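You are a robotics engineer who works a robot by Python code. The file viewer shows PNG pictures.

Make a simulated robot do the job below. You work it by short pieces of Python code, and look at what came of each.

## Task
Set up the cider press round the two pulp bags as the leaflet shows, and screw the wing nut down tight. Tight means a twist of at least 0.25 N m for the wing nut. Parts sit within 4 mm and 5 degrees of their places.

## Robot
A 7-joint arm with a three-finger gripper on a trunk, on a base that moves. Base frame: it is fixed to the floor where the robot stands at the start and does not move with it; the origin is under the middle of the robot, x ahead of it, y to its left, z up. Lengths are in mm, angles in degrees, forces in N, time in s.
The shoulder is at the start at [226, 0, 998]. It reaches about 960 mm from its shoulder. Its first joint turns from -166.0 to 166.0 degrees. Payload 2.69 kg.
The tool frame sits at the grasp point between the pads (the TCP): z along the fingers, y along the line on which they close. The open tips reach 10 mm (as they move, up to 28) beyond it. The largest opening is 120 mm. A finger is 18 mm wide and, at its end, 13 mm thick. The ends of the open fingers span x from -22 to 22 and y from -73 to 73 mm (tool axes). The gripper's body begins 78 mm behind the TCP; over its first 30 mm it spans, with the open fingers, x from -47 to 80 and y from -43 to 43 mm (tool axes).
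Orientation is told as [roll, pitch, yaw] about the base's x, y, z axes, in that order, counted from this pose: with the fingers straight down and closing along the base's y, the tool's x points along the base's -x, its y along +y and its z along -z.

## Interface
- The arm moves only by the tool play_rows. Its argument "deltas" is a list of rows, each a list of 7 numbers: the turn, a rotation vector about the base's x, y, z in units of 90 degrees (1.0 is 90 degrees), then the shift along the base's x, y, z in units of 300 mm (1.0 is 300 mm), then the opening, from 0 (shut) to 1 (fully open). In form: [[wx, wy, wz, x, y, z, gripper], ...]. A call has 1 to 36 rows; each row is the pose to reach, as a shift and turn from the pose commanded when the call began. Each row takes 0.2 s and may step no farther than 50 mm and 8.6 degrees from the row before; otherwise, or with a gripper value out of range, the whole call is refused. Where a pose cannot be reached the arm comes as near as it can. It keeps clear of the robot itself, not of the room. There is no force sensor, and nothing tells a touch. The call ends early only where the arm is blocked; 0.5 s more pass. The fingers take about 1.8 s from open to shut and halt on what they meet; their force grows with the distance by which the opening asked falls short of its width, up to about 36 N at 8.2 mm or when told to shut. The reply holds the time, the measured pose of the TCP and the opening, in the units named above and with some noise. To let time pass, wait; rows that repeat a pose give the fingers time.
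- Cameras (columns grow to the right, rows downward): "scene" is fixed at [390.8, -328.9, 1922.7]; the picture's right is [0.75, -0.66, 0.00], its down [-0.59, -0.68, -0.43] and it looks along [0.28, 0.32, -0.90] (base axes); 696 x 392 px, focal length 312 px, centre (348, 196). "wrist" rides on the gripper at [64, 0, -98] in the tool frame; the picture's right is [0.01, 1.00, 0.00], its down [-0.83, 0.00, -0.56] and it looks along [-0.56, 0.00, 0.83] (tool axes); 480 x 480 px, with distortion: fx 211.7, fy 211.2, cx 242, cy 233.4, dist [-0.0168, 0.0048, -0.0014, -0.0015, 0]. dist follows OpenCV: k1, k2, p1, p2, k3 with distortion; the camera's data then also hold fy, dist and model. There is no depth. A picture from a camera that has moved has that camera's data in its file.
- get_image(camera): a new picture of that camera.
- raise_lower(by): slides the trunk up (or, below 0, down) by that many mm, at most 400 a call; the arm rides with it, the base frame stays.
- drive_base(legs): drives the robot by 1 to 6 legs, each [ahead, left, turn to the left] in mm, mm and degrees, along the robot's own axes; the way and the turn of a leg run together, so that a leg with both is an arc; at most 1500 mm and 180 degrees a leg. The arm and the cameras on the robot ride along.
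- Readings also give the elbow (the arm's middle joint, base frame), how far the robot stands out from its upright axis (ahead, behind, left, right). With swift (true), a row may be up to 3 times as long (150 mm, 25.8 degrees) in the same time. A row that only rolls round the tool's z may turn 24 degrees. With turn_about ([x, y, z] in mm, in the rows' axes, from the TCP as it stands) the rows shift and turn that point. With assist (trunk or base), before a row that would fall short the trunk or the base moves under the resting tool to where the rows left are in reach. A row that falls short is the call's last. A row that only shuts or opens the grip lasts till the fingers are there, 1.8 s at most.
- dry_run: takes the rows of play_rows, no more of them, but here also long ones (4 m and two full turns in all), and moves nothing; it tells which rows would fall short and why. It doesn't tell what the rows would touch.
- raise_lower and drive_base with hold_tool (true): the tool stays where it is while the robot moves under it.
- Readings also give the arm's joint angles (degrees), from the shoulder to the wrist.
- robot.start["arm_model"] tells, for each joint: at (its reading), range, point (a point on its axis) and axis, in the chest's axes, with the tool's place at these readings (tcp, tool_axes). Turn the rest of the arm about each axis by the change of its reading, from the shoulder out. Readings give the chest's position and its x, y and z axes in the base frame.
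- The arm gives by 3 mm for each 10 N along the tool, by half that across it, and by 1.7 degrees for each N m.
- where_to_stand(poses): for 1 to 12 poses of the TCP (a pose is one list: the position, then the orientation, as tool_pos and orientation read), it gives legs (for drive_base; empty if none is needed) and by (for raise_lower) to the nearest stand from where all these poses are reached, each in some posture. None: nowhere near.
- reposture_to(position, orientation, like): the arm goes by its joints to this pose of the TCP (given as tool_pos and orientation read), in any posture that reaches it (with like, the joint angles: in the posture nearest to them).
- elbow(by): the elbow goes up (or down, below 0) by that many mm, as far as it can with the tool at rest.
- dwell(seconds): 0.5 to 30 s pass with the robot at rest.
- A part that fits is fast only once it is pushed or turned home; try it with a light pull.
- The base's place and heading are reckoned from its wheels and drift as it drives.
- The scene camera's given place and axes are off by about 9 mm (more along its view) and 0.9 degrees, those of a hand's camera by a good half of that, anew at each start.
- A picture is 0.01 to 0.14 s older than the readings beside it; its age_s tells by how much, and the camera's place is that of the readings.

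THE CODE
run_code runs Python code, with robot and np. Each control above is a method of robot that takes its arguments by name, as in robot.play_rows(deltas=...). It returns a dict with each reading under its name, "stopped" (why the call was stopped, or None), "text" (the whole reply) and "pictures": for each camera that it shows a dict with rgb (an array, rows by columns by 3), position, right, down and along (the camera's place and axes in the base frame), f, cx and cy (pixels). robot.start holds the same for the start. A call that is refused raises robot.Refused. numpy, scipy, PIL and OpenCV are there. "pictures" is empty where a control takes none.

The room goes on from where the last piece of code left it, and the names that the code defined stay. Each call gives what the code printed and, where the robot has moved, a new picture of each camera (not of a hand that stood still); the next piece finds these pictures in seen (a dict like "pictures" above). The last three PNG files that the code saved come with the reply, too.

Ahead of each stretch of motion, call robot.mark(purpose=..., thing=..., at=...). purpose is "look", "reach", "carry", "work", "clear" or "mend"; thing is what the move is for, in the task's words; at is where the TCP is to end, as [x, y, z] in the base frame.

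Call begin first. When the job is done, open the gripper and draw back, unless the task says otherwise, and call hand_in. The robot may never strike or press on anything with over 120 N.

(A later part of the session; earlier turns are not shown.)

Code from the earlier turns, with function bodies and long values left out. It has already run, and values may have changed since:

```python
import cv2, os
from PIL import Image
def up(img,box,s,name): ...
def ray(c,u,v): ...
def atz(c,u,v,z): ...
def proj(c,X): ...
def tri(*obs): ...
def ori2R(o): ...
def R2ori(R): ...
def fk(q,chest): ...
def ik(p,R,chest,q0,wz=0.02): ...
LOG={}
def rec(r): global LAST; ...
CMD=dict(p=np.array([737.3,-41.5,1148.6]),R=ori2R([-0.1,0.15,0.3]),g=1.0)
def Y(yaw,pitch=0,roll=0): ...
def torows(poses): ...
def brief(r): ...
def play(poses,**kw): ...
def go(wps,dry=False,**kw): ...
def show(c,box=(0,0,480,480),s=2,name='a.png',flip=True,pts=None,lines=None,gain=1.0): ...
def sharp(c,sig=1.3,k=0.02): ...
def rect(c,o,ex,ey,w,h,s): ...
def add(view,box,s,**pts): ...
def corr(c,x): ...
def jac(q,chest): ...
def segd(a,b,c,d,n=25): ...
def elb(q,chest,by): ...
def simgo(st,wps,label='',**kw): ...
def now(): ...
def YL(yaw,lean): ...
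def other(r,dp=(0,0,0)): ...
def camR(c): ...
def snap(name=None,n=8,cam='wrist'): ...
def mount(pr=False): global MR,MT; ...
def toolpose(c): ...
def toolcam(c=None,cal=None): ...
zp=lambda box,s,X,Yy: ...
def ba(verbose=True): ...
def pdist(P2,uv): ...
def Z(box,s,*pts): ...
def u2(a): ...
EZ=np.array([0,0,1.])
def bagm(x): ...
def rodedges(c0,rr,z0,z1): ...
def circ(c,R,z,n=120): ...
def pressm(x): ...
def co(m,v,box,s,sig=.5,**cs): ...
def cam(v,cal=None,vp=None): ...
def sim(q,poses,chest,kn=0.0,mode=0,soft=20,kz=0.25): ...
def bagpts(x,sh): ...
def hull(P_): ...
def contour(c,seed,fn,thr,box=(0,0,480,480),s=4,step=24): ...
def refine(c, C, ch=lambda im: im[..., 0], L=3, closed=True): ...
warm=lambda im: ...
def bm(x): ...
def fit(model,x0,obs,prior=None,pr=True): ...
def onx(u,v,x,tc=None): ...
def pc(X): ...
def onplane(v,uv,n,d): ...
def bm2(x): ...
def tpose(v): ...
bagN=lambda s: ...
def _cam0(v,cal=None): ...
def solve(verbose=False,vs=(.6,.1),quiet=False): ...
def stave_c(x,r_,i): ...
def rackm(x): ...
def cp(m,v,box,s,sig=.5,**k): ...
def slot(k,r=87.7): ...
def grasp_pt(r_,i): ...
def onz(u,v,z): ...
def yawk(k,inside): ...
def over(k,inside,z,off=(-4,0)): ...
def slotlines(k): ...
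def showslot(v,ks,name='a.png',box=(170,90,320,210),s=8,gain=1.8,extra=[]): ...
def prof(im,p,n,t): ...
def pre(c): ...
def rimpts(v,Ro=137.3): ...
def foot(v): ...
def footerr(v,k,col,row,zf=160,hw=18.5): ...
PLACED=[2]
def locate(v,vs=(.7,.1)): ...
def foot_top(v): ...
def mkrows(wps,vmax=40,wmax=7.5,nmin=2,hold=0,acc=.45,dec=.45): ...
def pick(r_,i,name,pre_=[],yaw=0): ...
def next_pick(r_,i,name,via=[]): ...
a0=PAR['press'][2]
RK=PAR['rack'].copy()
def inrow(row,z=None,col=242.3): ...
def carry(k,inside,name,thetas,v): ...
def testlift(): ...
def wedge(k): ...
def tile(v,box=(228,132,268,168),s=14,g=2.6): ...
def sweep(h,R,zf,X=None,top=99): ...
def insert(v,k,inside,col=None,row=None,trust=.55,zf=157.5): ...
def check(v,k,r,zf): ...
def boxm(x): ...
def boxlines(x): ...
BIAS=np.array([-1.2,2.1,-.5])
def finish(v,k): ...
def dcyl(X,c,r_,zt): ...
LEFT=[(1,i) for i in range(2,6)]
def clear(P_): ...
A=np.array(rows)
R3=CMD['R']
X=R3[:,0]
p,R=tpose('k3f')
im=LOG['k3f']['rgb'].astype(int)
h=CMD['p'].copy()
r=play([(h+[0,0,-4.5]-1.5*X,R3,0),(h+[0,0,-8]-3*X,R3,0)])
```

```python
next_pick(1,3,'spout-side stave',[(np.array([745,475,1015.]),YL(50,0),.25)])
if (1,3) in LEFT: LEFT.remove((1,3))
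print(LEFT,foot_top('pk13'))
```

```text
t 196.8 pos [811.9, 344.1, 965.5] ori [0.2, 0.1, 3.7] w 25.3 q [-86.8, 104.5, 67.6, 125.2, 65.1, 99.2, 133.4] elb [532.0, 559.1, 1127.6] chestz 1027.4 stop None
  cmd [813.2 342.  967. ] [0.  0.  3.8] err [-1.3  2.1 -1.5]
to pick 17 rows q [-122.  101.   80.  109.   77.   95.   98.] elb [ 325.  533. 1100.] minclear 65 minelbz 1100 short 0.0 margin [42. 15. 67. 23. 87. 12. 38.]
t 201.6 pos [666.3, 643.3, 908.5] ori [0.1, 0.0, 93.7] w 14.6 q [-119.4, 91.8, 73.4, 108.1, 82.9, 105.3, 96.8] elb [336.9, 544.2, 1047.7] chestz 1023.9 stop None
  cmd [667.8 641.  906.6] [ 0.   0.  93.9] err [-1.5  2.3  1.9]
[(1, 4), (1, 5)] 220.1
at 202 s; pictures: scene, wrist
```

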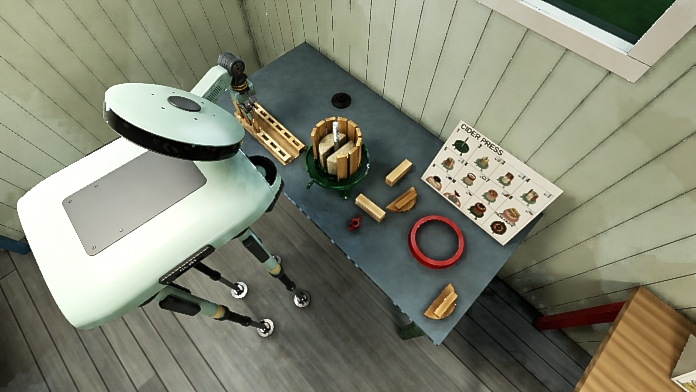

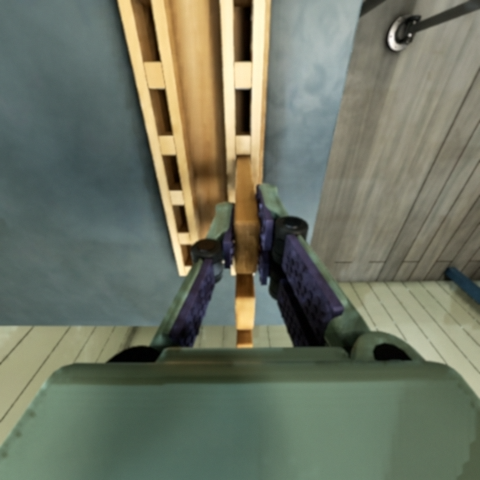

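```python
testlift()
carry(5,False,'spout-side stave',[(135,185)],'k5')
```

```text
t 202.5 pos [667.5, 641.2, 917.9] ori [0.1, 0.0, 93.7] w 14.2 q [-119.6, 94.4, 73.6, 107.5, 80.6, 104.4, 97.0] elb [328.7, 542.8, 1058.7] chestz 1022.9 stop None
  cmd [667.8 641.  918.6] [ 0.   0.  93.9] err [-0.3  0.2 -0.7]
carry 18 rows q [-96. 116.  57. 134.  49.  93.  69.] elb [ 478.  533. 1196.] minclear 82 minelbz 1063 short 0.0 margin [42.  8. 74. 10. 84.  8. 74.]
t 206.6 pos [745.0, 291.5, 1000.8] ori [0.1, 0.2, 64.1] w 14.2 q [-93.2, 112.2, 56.8, 134.1, 51.0, 95.7, 66.7] elb [490.7, 544.1, 1177.9] chestz 1024.5 stop None
  cmd [ 742.9  289.9 1000.5] [ 0.   0.  63.8] err [2.1 1.6 0.3]
locate 41 [ 0.26  0.3  -0.22 -0.02  0.02  0.  ] med 0.24
foot px [243.15 147.7   12.8 ] top 220.2
foot in tool [ -1.5  -0.1 157.5] needed shift in tool x,y [-3.57  0.82] tool-cmd [0.9 2.2 0.2] ori [ 0.1   0.16 64.08] want -116.22
at 207 s; pictures: scene, wrist, a.png
```

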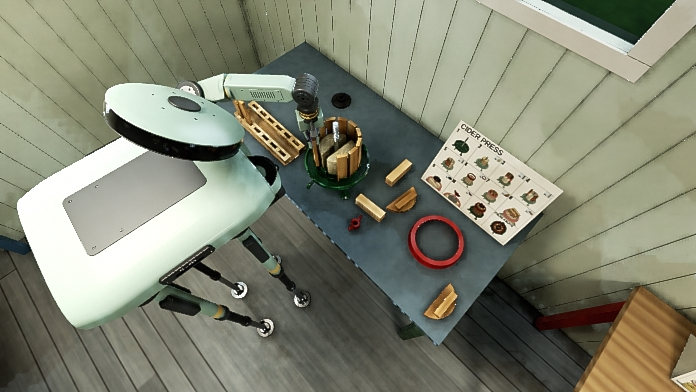

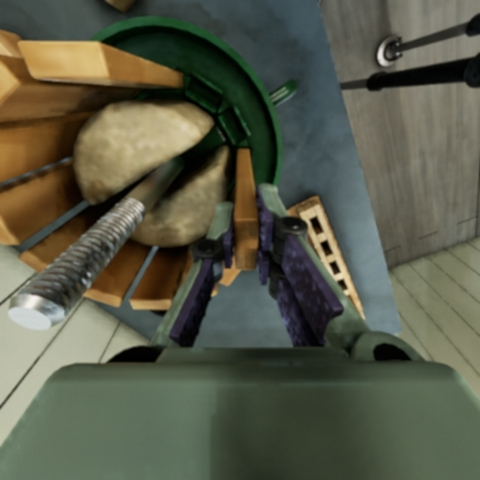

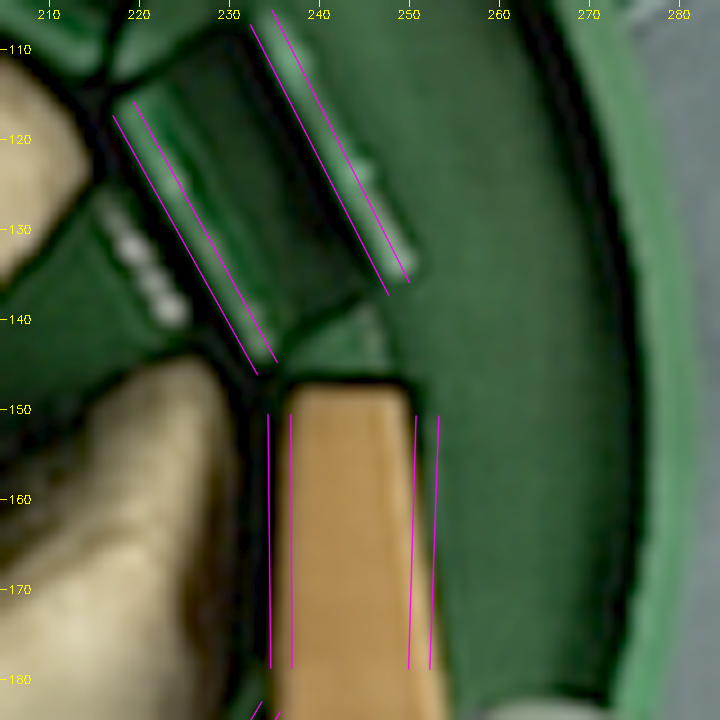

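```python
def stage1(v,k,col=None,row=None,zf=158):
    fc=foot(v);e,p=footerr(v,k,col or fc[0],row or fc[1],zf,19.3)
    b=p-LOG[v]['cp'];e=e+.3*(b-BIAS)*[1,1,0];h=CMD['p']+e;h[2]=0;R=CMD['R']
    play([(h+z*EZ,R,0) for z in(997,993,987,983.5)])
    w=v+'b';snap(w,10);locate(w);fc=foot(w);print('foot px',np.round(fc,2),'top',foot_top(w))
    e,p=footerr(w,k,col or fc[0],row or fc[1],zf,19.3)
    showslot(w,[(k-1)%12,k,(k+1)%12],'a.png',(220,125,270,175),16,gain=1.6,extra=[wedge(k)])
    return e
e=stage1('k5',5)
```

```text
foot in tool [ -1.4  -0.1 158. ] needed shift in tool x,y [-3.67  0.82] tool-cmd [0.9 2.2 0.2] ori [ 0.1   0.16 64.08] want -116.22
t 208.0 pos [744.3, 294.7, 982.9] ori [-0.2, 0.1, 63.5] w 14.2 q [-93.5, 110.8, 58.9, 136.0, 53.3, 94.5, 67.0] elb [488.2, 548.3, 1168.0] chestz 1024.6 stop None
  cmd [744.4 293.6 983.5] [ 0.   0.  63.8] err [-0.1  1.1 -0.6]
locate 41 [-0.13  0.25 -1.34  0.02 -0.04 -0.02] med 0.21
foot px [243.18 148.2   12.85] top 217.8
foot in tool [ -2.   -0.1 158. ] needed shift in tool x,y [-0.83 -0.31] tool-cmd [-1.   1.  -0.2] ori [-0.03  0.08 63.52] want -116.22
at 208 s; pictures: scene, wrist, a.png
```

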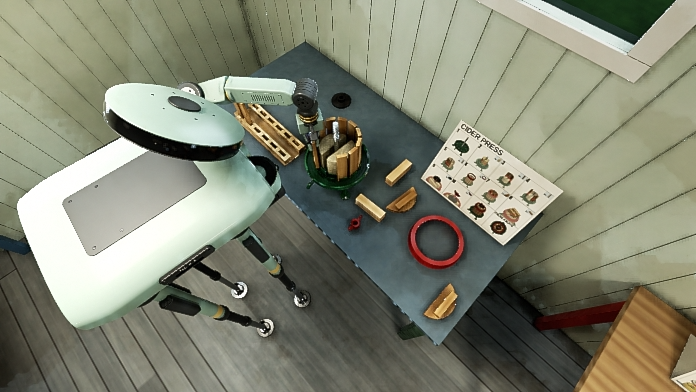

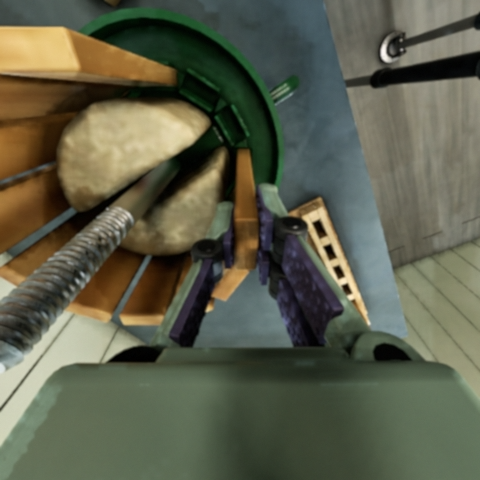

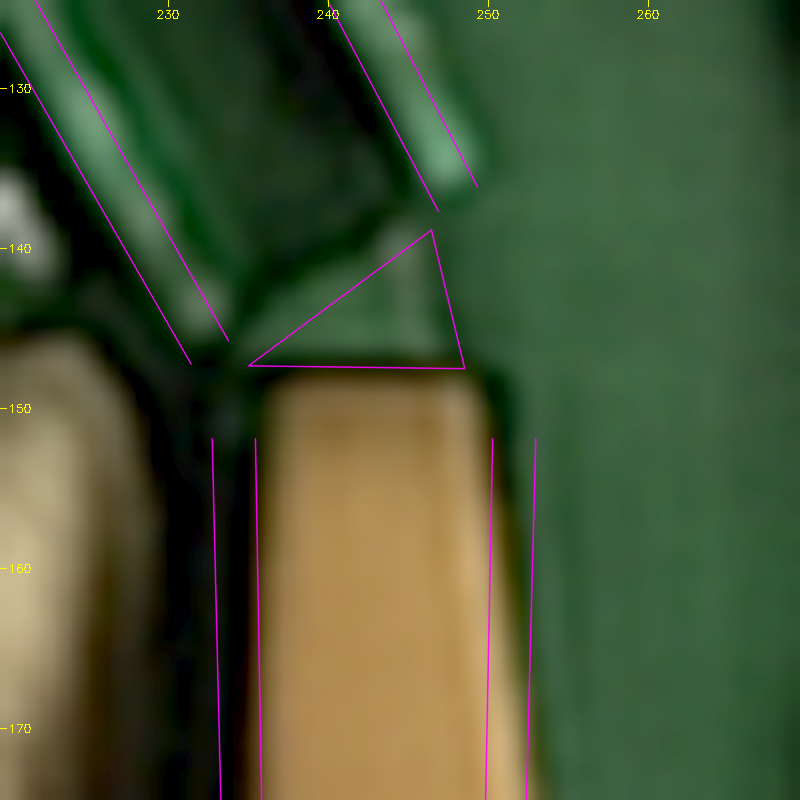

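```python
def stage2(v,k,dx=0,dy=0,zf=158,zend=967.3):
    R=CMD['R'];h=CMD['p']+dx*R[:,0]+dy*R[:,1];h[2]=0
    zs=([983] if abs(dx)>.5 else [])+[979,975,970.5,zend]
    r=play([(h+z*EZ,R,0) for z in zs]);check(v,k,r,zf)
stage2('k5b',5)
A=[cv2.resize(LOG[v]['rgb'][195:290,215:280],None,fx=5,fy=5,interpolation=cv2.INTER_CUBIC) for v in('k5','k5b','k5bd')]
Image.fromarray(np.hstack(A)).save('a.png')
```

```text
t 209.1 pos [744.4, 293.5, 974.3] ori [-0.2, 0.0, 63.7] w 14.2 q [-93.2, 110.2, 60.4, 136.9, 54.8, 93.5, 66.5] elb [492.4, 549.2, 1165.7] chestz 1024.3 stop None
  cmd [744.4 293.6 967.3] [ 0.   0.  63.8] err [ 0.  -0.1  7. ]
seated z 973.8 w 14.2 top row 218.1 217.8
Traceback (most recent call last):
  File "code111", line 6, in <module>
    stage2('k5b',5)
    ~~~~~~^^^^^^^^^
  File "code111", line 5, in stage2
    r=play([(h+z*EZ,R,0) for z in zs]);check(v,k,r,zf)
                                       ~~~~~^^^^^^^^^^
  File "code77", line 13, in check
    assert z<zf+812.8
           ^^^^^^^^^^
AssertionError
at 209 s; pictures: scene, wrist
```

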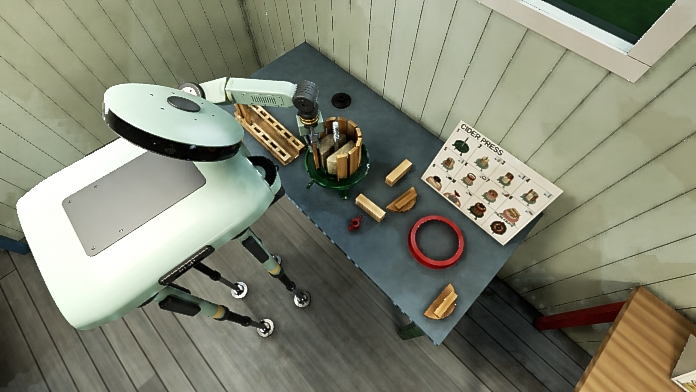

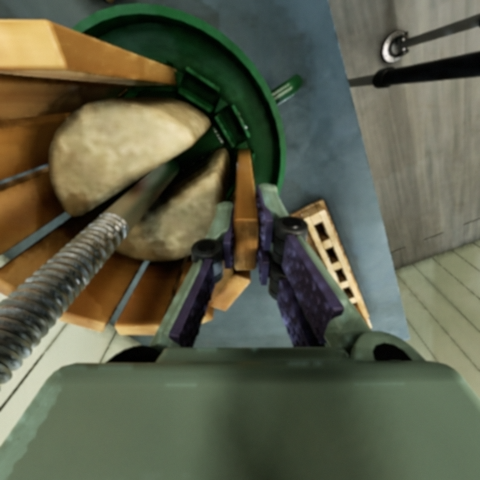

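```python
A=[cv2.resize(LOG[v]['rgb'][195:290,215:280],None,fx=4,fy=4,interpolation=cv2.INTER_CUBIC) for v in('k3','pk13','k5','k5b','k5bd')]
Image.fromarray(np.hstack(A)).save('a.png')
for v in('k3','pk13','k5','k5b','k5bd'):
    im=LOG[v]['rgb'].astype(float)[:,241:251,0].mean(1);print(v,im[213:228].round(0),im[264:279].round(0))
locate('k5bd');print(foot('k5bd'))
L=[]
for k in PLACED+[5]:
    uu=u2(a0+30*k);tt=u2(a0+30*k+90);L.append(np.array([slot(k)+a*7*uu+b_*19.2*tt+979*EZ for a,b_ in((1,1),(1,-1),(-1,-1),(-1,1),(1,1))]))
show(sharp(cam('k5bd'),1,.02),(190,125,300,320),5,'b.png',flip=False,lines=L+slotlines(5)+[wedge(5)],gain=1.4)
```

```text
k3 [151. 151. 151. 150. 149. 149. 148. 148. 151. 165. 186. 204. 214. 207. 188.] [167. 167. 167. 169. 171. 171. 170. 169. 168. 164. 150. 121.  86.  67.  63.]
pk13 [134. 135. 136. 136. 138. 138. 140. 146. 151. 149. 146. 139. 131. 123. 119.] [109. 113. 116. 120. 124. 127. 130. 134. 130. 107.  76.  59.  57.  59.  61.]
k5 [119. 119. 120. 120. 126. 139. 145. 130. 109.  96.  90.  88.  86.  85.  83.] [119. 118. 116. 117. 121. 120.  98.  77.  72.  72.  74.  76.  79.  80.  81.]
k5b [112. 112. 112. 113. 119. 134. 144. 133. 115. 102.  96.  95.  93.  91.  89.] [116. 115. 114. 115. 124. 144. 161. 167. 166. 162. 156. 149. 144. 136. 127.]
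k5bd [106. 106. 106. 106. 111. 128. 142. 134. 116. 102.  96.  93.  90.  86.  84.] [108. 108. 108. 109. 112. 105.  77.  48.  41.  43.  46.  54.  71.  99. 134.]
locate 36 [ 0.15  0.1  -0.67  0.02 -0.    0.  ] med 0.23
(np.float64(243.92499999999998), np.float64(149.2), np.float64(12.849999999999994))
at 209 s; pictures: a.png, b.png
```

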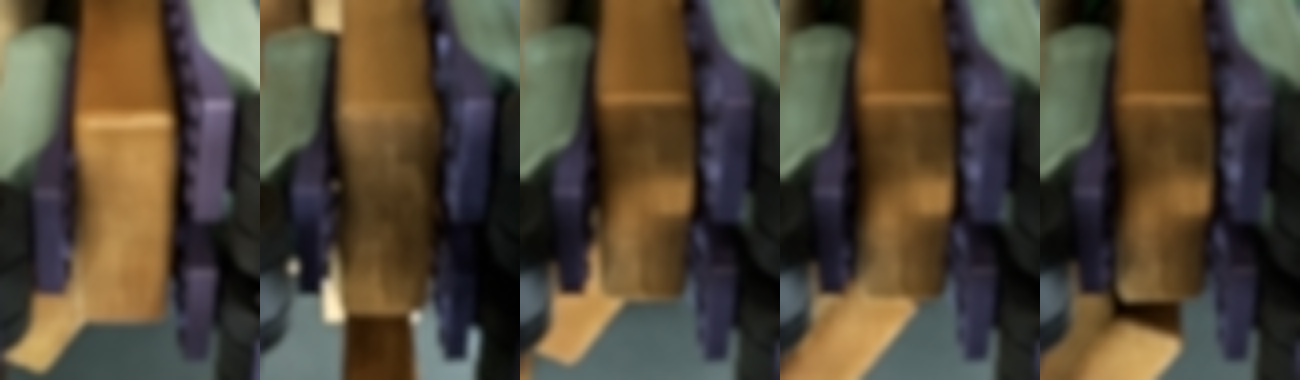

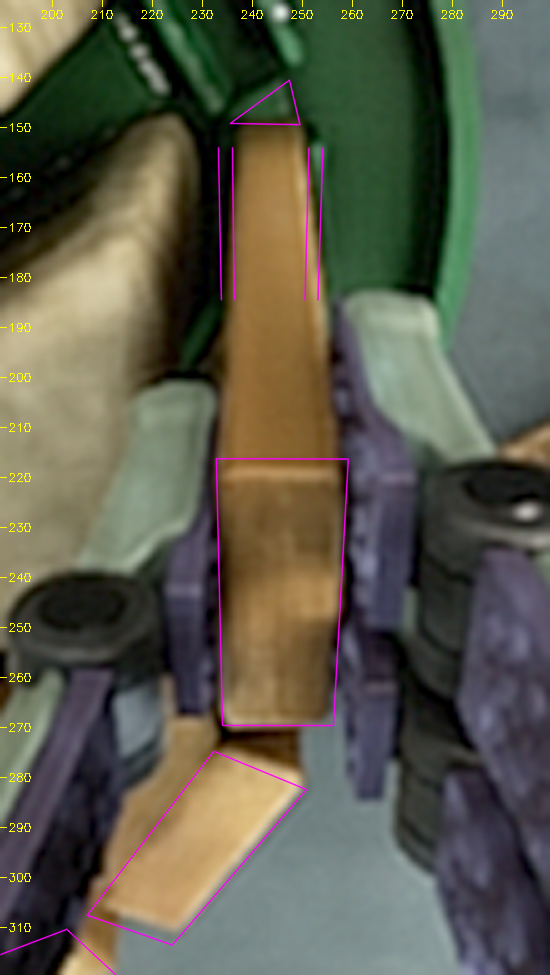

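```python
PLACED.append(5)
CMD_p=CMD['p'].copy()
def grasp_pt(r_,i): return stave_c(RK,r_,i)-4*u2(RK[2])-[0,0,14]
def next_pick2(r_,i,name,via=[],up=0):
    p=CMD['p'].copy();R=CMD['R']
    robot.mark(purpose='clear',thing='stave',at=(p+[0,0,50]).round().tolist())
    play([(p+[0,0,up],R,0.21)])
    pick(r_,i,name,[(p+[0,0,50],R,.22)]+via)
next_pick2(1,4,'spout-side stave',[(np.array([700,480,1015.]),YL(80,0),.25)],up=6)
if (1,4) in LEFT: LEFT.remove((1,4))
print(LEFT,foot_top('pk14'))
```

```text
t 209.8 pos [744.1, 294.3, 973.1] ori [-0.2, 0.0, 63.7] w 25.0 q [-93.5, 110.1, 60.1, 137.0, 54.7, 93.7, 66.6] elb [489.5, 551.2, 1164.6] chestz 1023.8 stop None
  cmd [744.4 293.6 973.3] [ 0.   0.  63.8] err [-0.3  0.7 -0.2]
to pick 15 rows q [-118.   97.   80.   97.   82.   99.  106.] elb [ 343.  546. 1074.] minclear 71 minelbz 1074 short 0.0 margin [44. 11. 67. 12. 82.  8. 66.]
t 214.1 pos [663.3, 702.6, 901.3] ori [-0.1, 0.2, 93.6] w 14.2 q [-118.8, 100.0, 82.6, 97.1, 79.0, 95.9, 107.2] elb [340.0, 541.1, 1091.5] chestz 1024.9 stop None
  cmd [663.7 700.8 902.6] [ 0.   0.  93.9] err [-0.4  1.8 -1.3]
[(1, 5)] 228.4
at 214 s; pictures: scene, wrist
```

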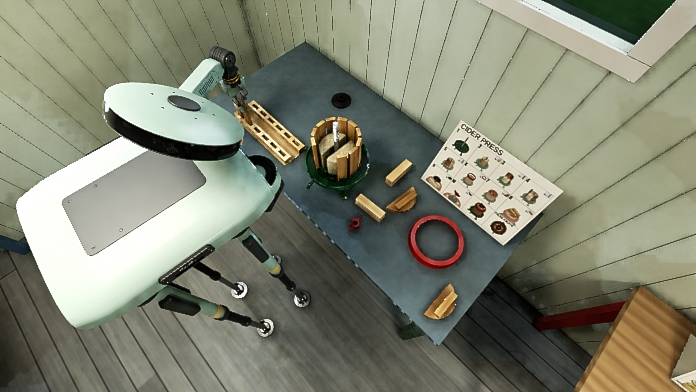

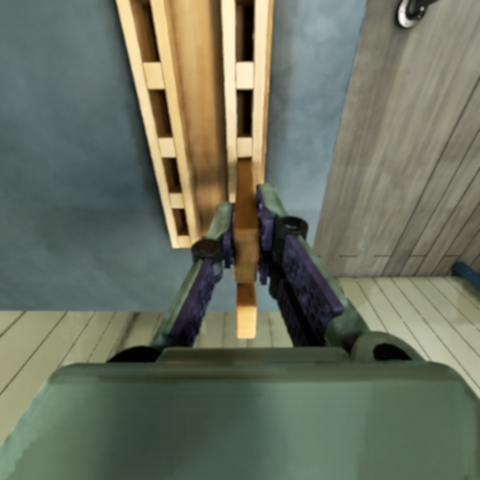

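```python
testlift()
carry(6,False,'spout-side stave',[(150,190)],'k6')
A=[cv2.resize(LOG[v]['rgb'][195:295,215:280],None,fx=4,fy=4,interpolation=cv2.INTER_CUBIC) for v in('k3','pk14','k6')]
Image.fromarray(np.hstack(A)).save('b.png')
```

```text
t 215.1 pos [664.3, 701.0, 914.0] ori [-0.1, 0.1, 93.6] w 14.2 q [-118.5, 100.9, 81.6, 96.5, 78.0, 96.8, 107.3] elb [342.4, 540.5, 1099.6] chestz 1024.9 stop None
  cmd [663.7 700.8 914.6] [ 0.   0.  93.9] err [ 0.6  0.2 -0.6]
carry 22 rows q [-90. 117.  56. 137.  47.  91.  30.] elb [ 513.  527. 1206.] minclear 82 minelbz 1102 short 0.0 margin [36.  3. 66.  4. 86. 12. 64.]
t 220.2 pos [736.1, 245.2, 996.9] ori [0.1, 0.1, 93.7] w 14.2 q [-85.7, 111.9, 55.0, 136.8, 49.6, 95.3, 26.6] elb [532.9, 540.9, 1176.5] chestz 1024.2 stop None
  cmd [ 736.9  244.4 1000.5] [ 0.   0.  93.8] err [-0.8  0.8 -3.6]
locate 33 [-0.3   0.19 -0.43  0.01 -0.05 -0.02] med 0.2
foot px [244.32 151.8   12.55] top 228.4
foot in tool [ -6.1   1.3 157.5] needed shift in tool x,y [ 0.89 -1.79] tool-cmd [-0.6  2.7 -1.9] ori [ 0.11  0.04 93.85] want -86.22
at 220 s; pictures: scene, wrist, a.png, b.png
```

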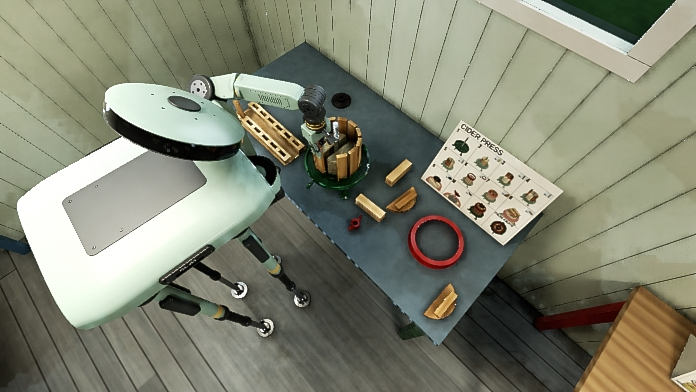

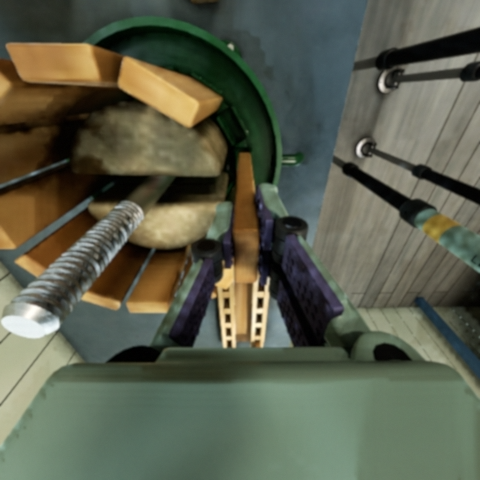

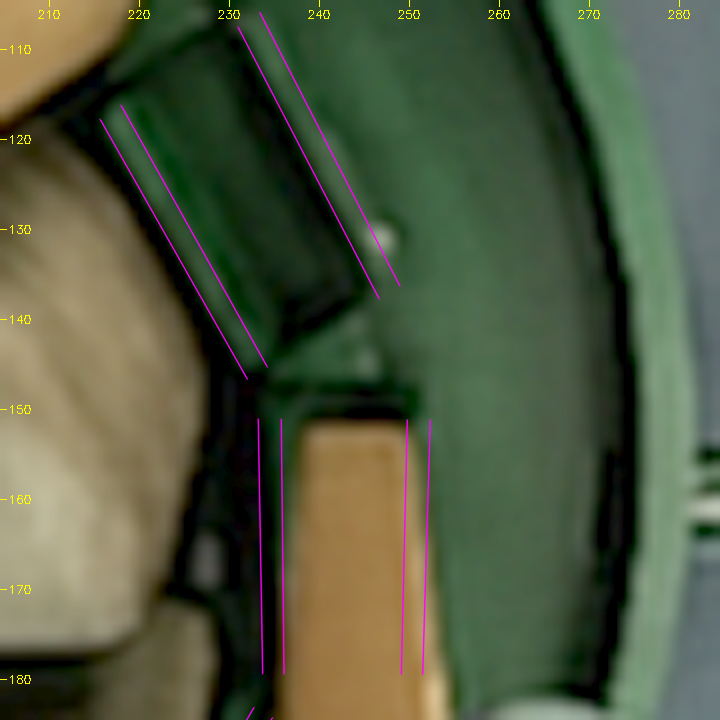

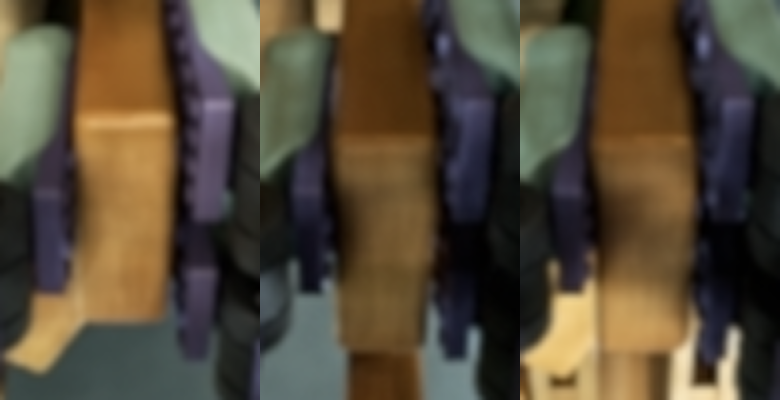

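```python
def stage1(v,k,col=None,row=None,zf=158,bx=.7):
    fc=foot(v);e,p=footerr(v,k,col or fc[0],row or fc[1],zf,19.3);R=CMD['R']
    b=p-LOG[v]['cp'];e=e+.3*(b-BIAS)*[1,1,0]+bx*R[:,0];h=CMD['p']+e;h[2]=0
    play([(h+(z+zf)*EZ,R,0) for z in(842,836,829.5,825.5)])
    w=v+'b';snap(w,10);locate(w);fc=foot(w);print('foot px',np.round(fc,2),'top',foot_top(w))
    e,p=footerr(w,k,col or fc[0],row or fc[1],zf,19.3)
    showslot(w,[(k-1)%12,k,(k+1)%12],'a.png',(220,125,270,175),16,gain=1.6,extra=[wedge(k)])
    return e
def stage2(v,k,dx=0,dy=0,zf=158):
    R=CMD['R'];h=CMD['p']+dx*R[:,0]+dy*R[:,1];h[2]=0
    zs=([825] if abs(dx)>.5 else [])+[821,817,812.5,809.8]
    r=play([(h+(z+zf)*EZ,R,0) for z in zs]);check(v,k,r,zf)
e=stage1('k6',6,zf=152)
```

```text
foot in tool [ -4.7   1.2 152. ] needed shift in tool x,y [-0.51 -1.69] tool-cmd [-0.6  2.7 -1.9] ori [ 0.11  0.04 93.85] want -86.22
t 221.4 pos [738.2, 245.3, 975.2] ori [0.1, 0.1, 93.7] w 14.2 q [-85.5, 110.9, 58.0, 139.0, 52.4, 93.2, 26.0] elb [536.7, 542.8, 1168.9] chestz 1024.2 stop None
  cmd [738.8 244.5 977.5] [ 0.   0.  93.8] err [-0.6  0.8 -2.3]
locate 32 [-0.14  0.71 -0.79 -0.03 -0.05 -0.04] med 0.29
foot px [244.27 151.65  12.75] top 228.4
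foot in tool [ -4.6   1.2 152. ] needed shift in tool x,y [-1.03 -0.22] tool-cmd [-1.3  2.1 -0.8] ori [ 0.   -0.04 93.7 ] want -86.22
at 221 s; pictures: scene, wrist, a.png
```

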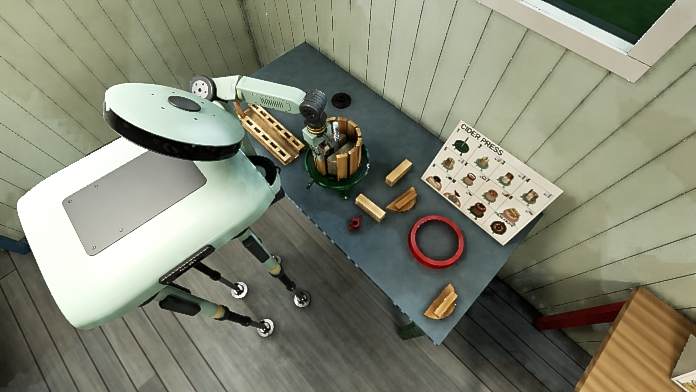

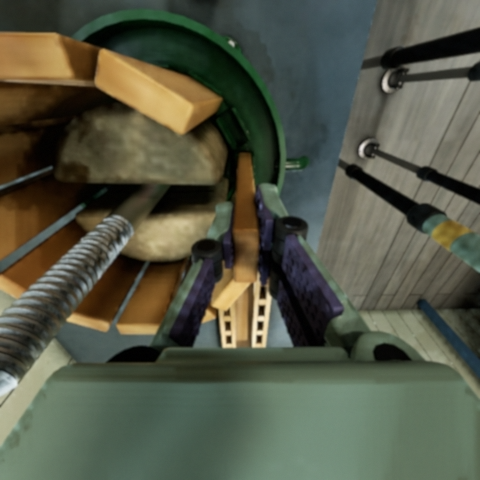

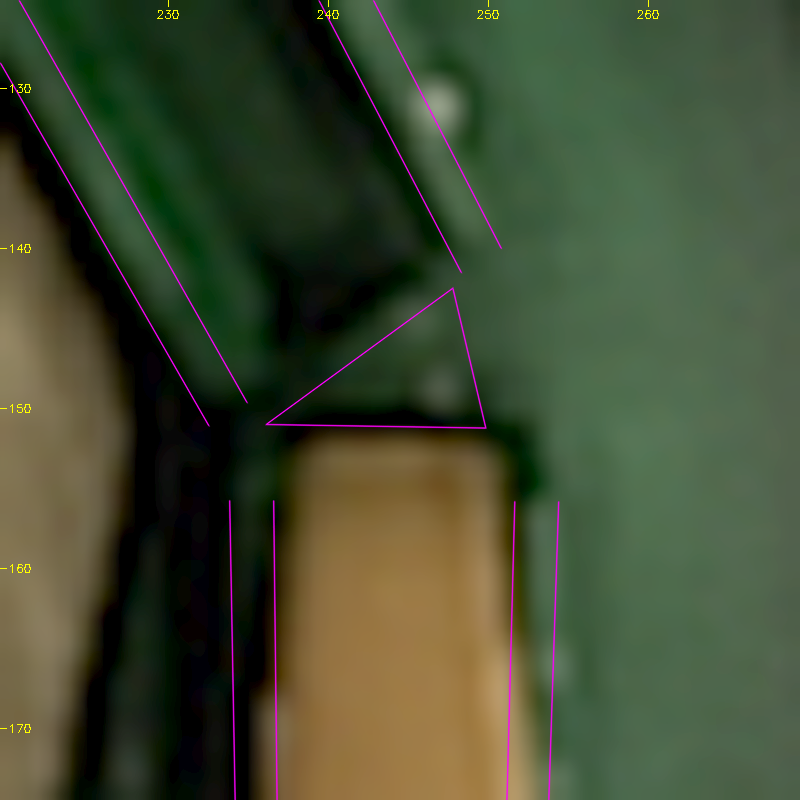

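```python
stage2('k6b',6,dx=-.1,zf=152)
next_pick2(1,5,'spout-side stave',[(np.array([690,500,1010.]),YL(94,0),.25)],up=1)
if (1,5) in LEFT: LEFT.remove((1,5))
print(LEFT,foot_top('pk15'))
```

```text
t 222.4 pos [738.2, 247.0, 963.9] ori [0.2, 0.0, 93.7] w 14.2 q [-85.2, 110.4, 60.0, 140.2, 54.2, 92.0, 25.5] elb [536.1, 543.6, 1166.1] chestz 1024.4 stop None
  cmd [738.7 244.6 961.8] [ 0.   0.  93.8] err [-0.5  2.4  2.1]
seated z 963.2 w 14.2 top row 228.2 228.4
t 223.2 pos [737.8, 244.8, 962.2] ori [0.2, 0.0, 93.7] w 25.0 q [-85.2, 110.3, 60.1, 140.3, 54.3, 92.0, 25.5] elb [536.1, 543.6, 1166.1] chestz 1024.2 stop None
  cmd [738.7 244.6 962.8] [ 0.   0.  93.8] err [-0.9  0.2 -0.6]
to pick 18 rows q [-114.   97.   81.   84.   84.  100.  115.] elb [ 368.  556. 1074.] minclear 62 minelbz 1074 short 0.0 margin [44. 12. 66.  8. 80.  7. 56.]
t 228.2 pos [659.2, 761.1, 901.2] ori [-0.1, 0.1, 93.6] w 14.3 q [-114.0, 98.9, 83.3, 83.5, 81.6, 97.6, 116.1] elb [368.5, 554.5, 1083.8] chestz 1024.5 stop None
  cmd [659.6 760.5 902.6] [ 0.   0.  93.9] err [-0.4  0.6 -1.4]
[] 228.8
at 228 s; pictures: scene, wrist
```

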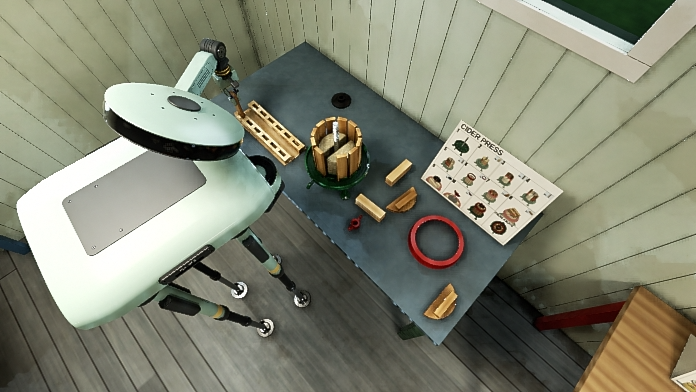

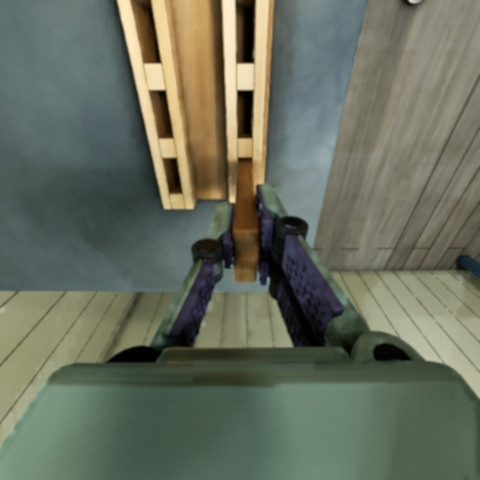

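```python
testlift()
carry(7,False,'spout-side stave',[(140,190),(182,138)],'k7')
A=[cv2.resize(LOG[v]['rgb'][135:295,215:280],None,fx=4,fy=4,interpolation=cv2.INTER_CUBIC) for v in('k6','pk15','k7')]
Image.fromarray(np.hstack(A)).save('b.png')
for v in('k6','k7'):
    im=LOG[v]['rgb'].astype(int)
    print(v);print(np.arange(243,256));print(im[147:160,243:256,0])
```

```text
t 229.1 pos [659.0, 762.6, 913.6] ori [-0.1, 0.1, 93.6] w 14.3 q [-113.8, 99.9, 82.6, 82.5, 80.8, 98.5, 116.6] elb [369.5, 551.6, 1092.6] chestz 1024.5 stop None
  cmd [659.6 760.5 914.6] [ 0.   0.  93.9] err [-0.6  2.1 -1. ]
carry 26 rows q [-77. 116.  58. 134.  50.  93.  -9.] elb [ 582.  518. 1197.] minclear 83 minelbz 1094 short 0.0 margin [37.  3. 65.  5. 83. 10. 55.]
t 235.1 pos [753.9, 201.8, 998.8] ori [0.1, 0.0, 123.7] w 14.3 q [-73.2, 110.2, 56.5, 134.6, 52.1, 97.3, -13.3] elb [605.1, 525.5, 1167.8] chestz 1024.7 stop None
  cmd [ 754.4  202.  1000.5] [  0.    0.  123.8] err [-0.5 -0.2 -1.7]
locate 28 [ 0.15 -0.5  -0.47  0.07  0.    0.02] med 0.21
foot px [239.98 149.55  15.55] top 233.0
foot in tool [ -3.6  -3.8 157.5] needed shift in tool x,y [-2.23  3.61] tool-cmd [-0.8  2.5 -1.3] ori [ -0.01   0.07 123.73] want -56.22
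k6
[243 244 245 246 247 248 249 250 251 252 253 254 255]
[[  6   7   8   7   4   4   7  11  18  26  32  35  37]
 [  1   1   0   1   1   1   3   5  13  24  32  35  37]
 [  3   2   1   1   1   1   3   4  11  23  32  34  36]
 [  6   5   4   4   4   4   4   5  11  23  31  34  35]
 [ 23  22  22  22  21  18  14  14  19  26  32  34  35]
 [ 60  60  61  61  59  53  43  33  31  32  34  33  35]
 [ 94  95  96  95  92  87  76  57  41  35  34  33  34]
 [108 109 110 108 106 103  96  76  51  37  34  33  33]
 [111 112 113 111 109 109 105  87  58  38  33  32  32]
 [112 114 115 114 112 111 110  94  65  41  34  32  32]
 [114 116 116 116 114 113 112 100  71  44  33  31  33]
 [117 119 118 118 116 115 114 102  75  46  34  31  32]
 [119 120 120 119 118 118 117 107  80  49  34  31  32]]
k7
[243 244 245 246 247 248 249 250 251 252 253 254 255]
[[166 168 168 151 100  39  13  14  23  34  42  46  49]
 [167 168 168 152 103  43  11   8  18  33  43  48  50]
 [166 167 167 151 106  49  14   6  16  33  45  50  52]
 [166 167 166 153 111  58  18   6  15  33  46  51  53]
 [165 166 165 153 118  67  23  10  18  33  47  53  56]
 [165 165 164 154 124  77  36  22  27  40  51  56  57]
 [164 164 164 156 134  99  66  42  38  45  54  58  59]
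 [162 163 163 159 146 124  96  63  45  47  55  59  61]
 [161 162 162 158 150 134 110  76  51  49  56  60  61]
 [161 162 161 159 150 136 112  81  57  54  59  61  62]
 [161 162 161 159 151 137 112  82  61  59  62  62  64]
 [161 161 161 160 153 138 111  82  64  61  63  63  65]
 [162 161 161 160 155 139 112  88  70  62  63  65  66]]
at 235 s; pictures: scene, wrist, a.png, b.png
```

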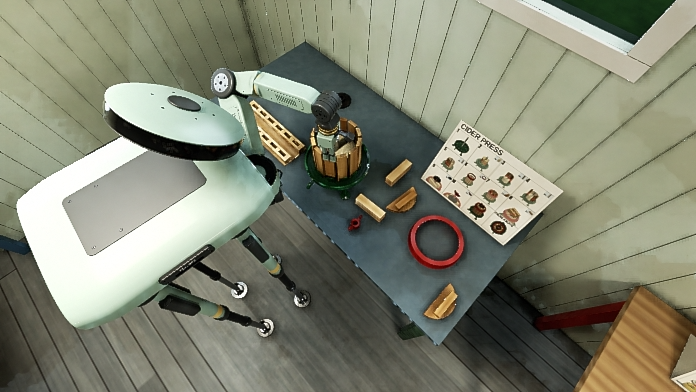

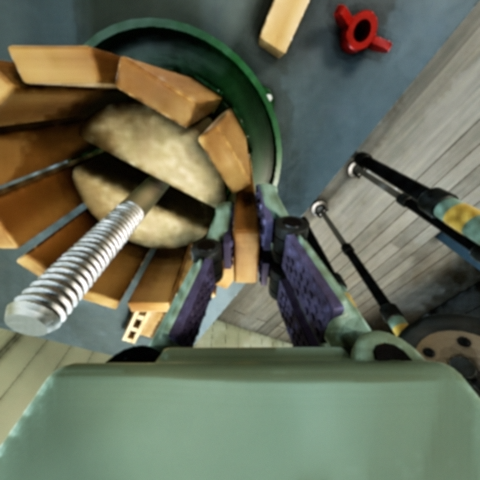

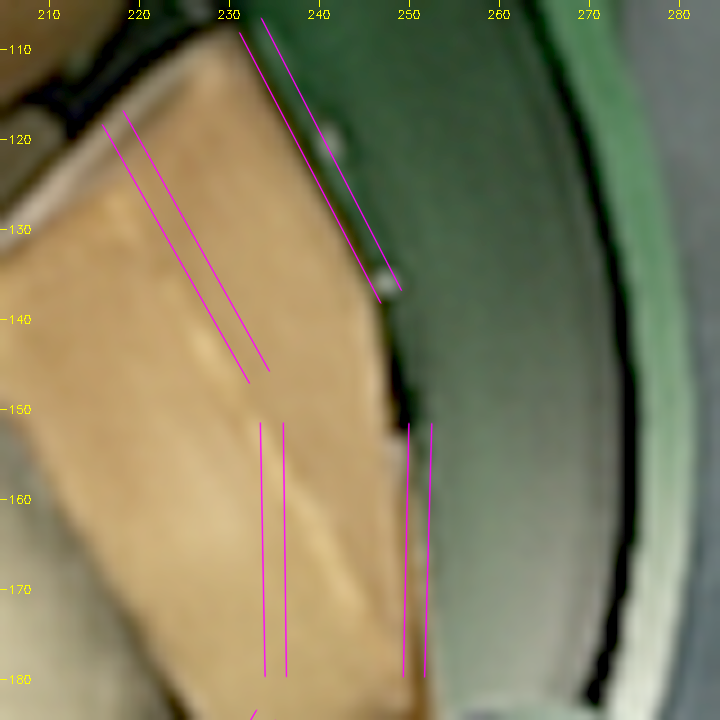

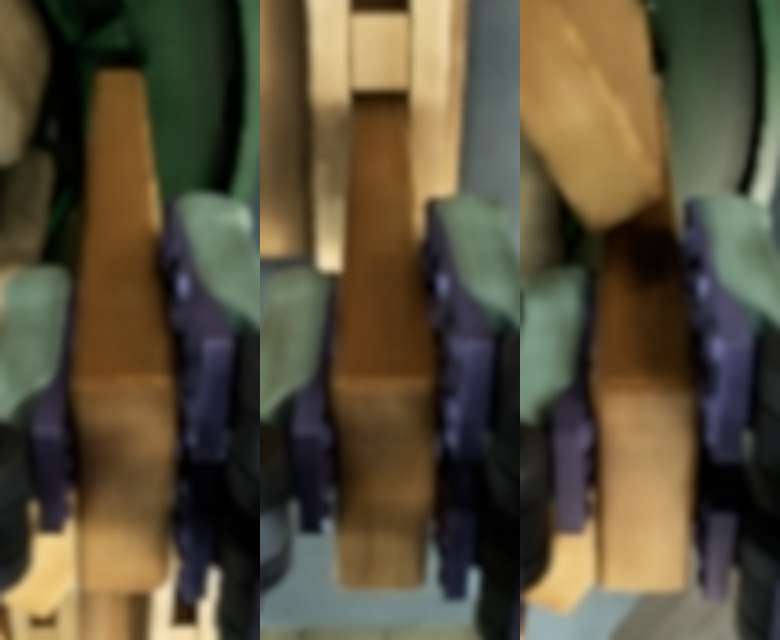

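```python
e=stage1('k7',7,col=243.4,row=152.4,zf=152,bx=.9)
im=LOG['k7b']['rgb'].astype(int);print(np.arange(243,256));print(im[147:160,243:256,0])
```

```text
foot in tool [ -5.4   0.2 152. ] needed shift in tool x,y [-0.45 -0.36] tool-cmd [-0.8  2.5 -1.3] ori [ -0.01   0.07 123.73] want -56.22
t 236.3 pos [754.6, 203.8, 976.7] ori [0.1, 0.0, 123.7] w 14.3 q [-73.2, 109.0, 59.4, 136.9, 54.9, 95.3, -13.8] elb [605.6, 527.7, 1160.4] chestz 1024.6 stop None
  cmd [755.1 201.9 977.5] [  0.    0.  123.8] err [-0.5  1.9 -0.8]
locate 23 [-0.96  0.42  0.26 -0.04 -0.07 -0.04] med 0.18
foot px [239.68 145.    16.95] top 204.2
foot in tool [ -5.4   0.2 152. ] needed shift in tool x,y [-0.79  0.41] tool-cmd [-0.6  2.4  0.2] ori [ -0.07  -0.   123.72] want -56.22
[243 244 245 246 247 248 249 250 251 252 253 254 255]
[[163 164 164 160 137  87  38  25  28  33  39  44  48]
 [163 163 165 163 145  94  41  24  26  32  37  44  49]
 [163 163 164 163 147  98  43  21  24  30  37  44  49]
 [164 164 165 163 148 102  47  21  21  28  36  44  49]
 [164 164 165 164 150 110  56  21  17  24  34  45  50]
 [164 165 165 165 154 118  66  23  11  16  30  44  52]
 [164 165 165 165 155 125  75  31  10  10  27  44  52]
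 [163 164 165 165 158 133  87  43  17  10  27  45  54]
 [162 163 164 164 159 138  97  54  24  13  28  46  55]
 [162 162 162 162 157 138 102  61  32  26  36  48  56]
 [161 161 161 161 155 137 104  66  40  42  51  56  58]
 [161 161 161 159 153 138 108  72  47  50  60  60  59]
 [161 161 160 157 151 138 114  79  52  55  63  61  60]]
at 236 s; pictures: scene, wrist, a.png
```

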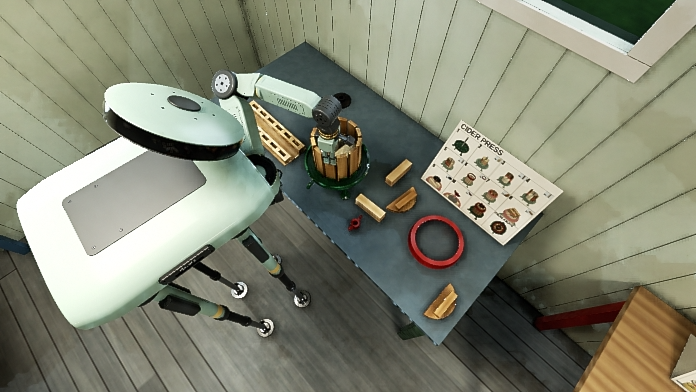

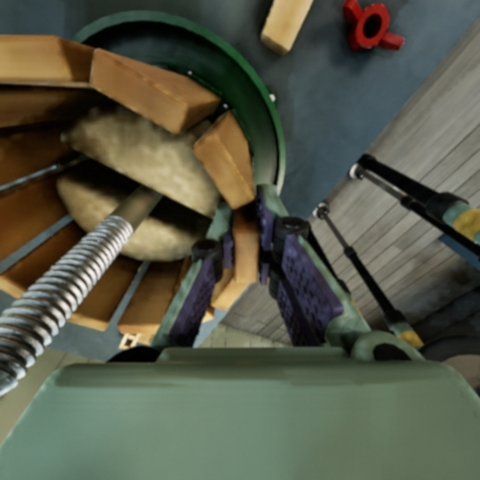

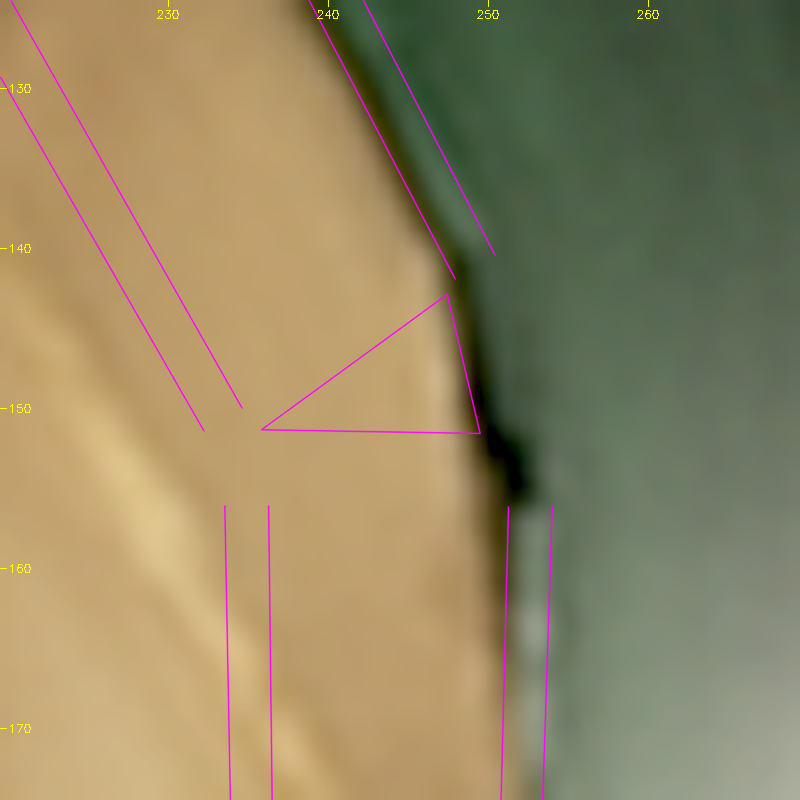

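```python
stage2('k7b',7,dx=.1,zf=152)
print(sorted(PLACED))
```

```text
t 237.2 pos [755.3, 203.6, 963.2] ori [0.1, 0.0, 123.7] w 14.3 q [-73.1, 108.3, 61.4, 138.1, 56.7, 94.1, -14.1] elb [605.4, 530.1, 1153.6] chestz 1024.9 stop None
  cmd [755.2 201.8 961.8] [  0.    0.  123.8] err [0.1 1.8 1.4]
seated z 963.9 w 14.3 top row 215.3 204.2
[0, 1, 2, 3, 4, 5, 6, 7, 8, 9, 10, 11]
at 237 s; pictures: scene, wrist
```

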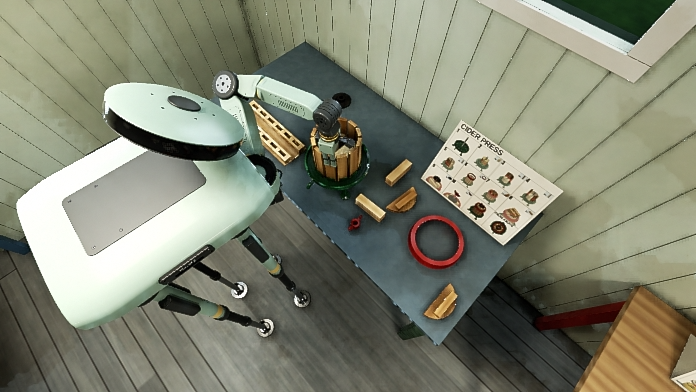

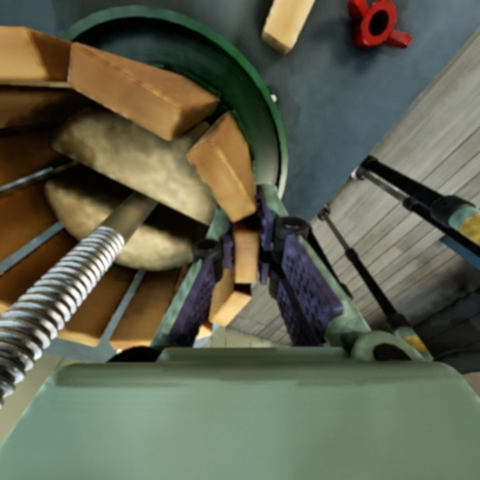

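```python
print([ (k,v['rgb'].shape[0]) for k,v in LOG.items()])
Hc=np.array([901,-250,765.])
T=[]
for v in LOG:
    c=cam(v)
    try:
        d=Hc-c['position']
        if d@c['along']<=0: continue
        uv=proj(c,Hc[None])[0]
    except Exception as ex: continue
    if 0<uv[0]<c['rgb'].shape[1] and 0<uv[1]<(350 if c['rgb'].shape[0]==480 else 392): T.append((v,uv.round(0),round(np.linalg.norm(d))))
print(T)
```

```text
[('w1', 480), ('lfA', 480), ('s0', 392), ('w0', 480), ('lfB', 480), ('lfC', 480), ('h1', 480), ('g1', 480), ('g1c', 480), ('p1', 480), ('s1', 392), ('h1b', 480), ('g1d', 480), ('g1e', 480), ('p2', 480), ('p3', 480), ('p4', 480), ('h2', 480), ('g2', 480), ('q1', 480), ('q2', 480), ('r0', 480), ('r1', 480), ('t0', 480), ('t1', 480), ('k2', 480), ('k2d', 480), ('d1', 480), ('s2', 392), ('pk02', 480), ('k1', 480), ('k1d', 480), ('pk03', 480), ('d2', 480), ('s3', 392), ('m1', 480), ('s4', 392), ('m2', 480), ('m3', 480), ('k0', 480), ('k0d', 480), ('m4', 480), ('m5', 480), ('m6', 480), ('k11', 480), ('k11d', 480), ('k11e', 480), ('k11f', 480), ('k11fd', 480), ('pk05', 480), ('k10', 480), ('k10d', 480), ('pk10', 480), ('k9', 480), ('k9d', 480), ('pk11', 480), ('k8', 480), ('k8d', 480), ('f0', 480), ('f1', 480), ('f2', 480), ('k4', 480), ('k4b', 480), ('k4d', 480), ('pk12', 480), ('k3', 480), ('k3c', 480), ('k3e', 480), ('k3f', 480), ('k3fd', 480), ('pk13', 480), ('k5', 480), ('k5b', 480), ('k5bd', 480), ('pk14', 480), ('k6', 480), ('k6b', 480), ('k6bd', 480), ('pk15', 480), ('k7', 480), ('k7b', 480), ('k7bd', 480)]
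[('w1', array([158., 204.]), 581), ('s0', array([436., 240.]), 1270), ('w0', array([226., 282.]), 711), ('s1', array([436., 240.]), 1270), ('s2', array([436., 240.]), 1270), ('s3', array([436., 240.]), 1270), ('s4', array([436., 240.]), 1270), ('k8', array([ 96., 285.]), 602), ('k8d', array([ 90., 297.]), 584), ('k4', array([307., 163.]), 771), ('k4b', array([309., 158.]), 763), ('k4d', array([308., 155.]), 760)]
at 237 s; pictures: none, as the robot has not moved
```

```python
show(sharp(cam('w1'),1,.02),(105,150,215,260),8,'a.png',flip=False,gain=1.4)
show(sharp(cam('s0'),1,.02),(395,200,480,285),10,'b.png',flip=False,gain=1.4)
Image.fromarray(np.hstack([LOG[v]['rgb'][::-1,::-1] for v in('lfA','lfB','lfC')])).save('c.png')
import glob;print(glob.glob('*.png'))
```

```text
['a.png', 'c.png', 'b.png']
at 237 s; pictures: a.png, b.png, c.png
```

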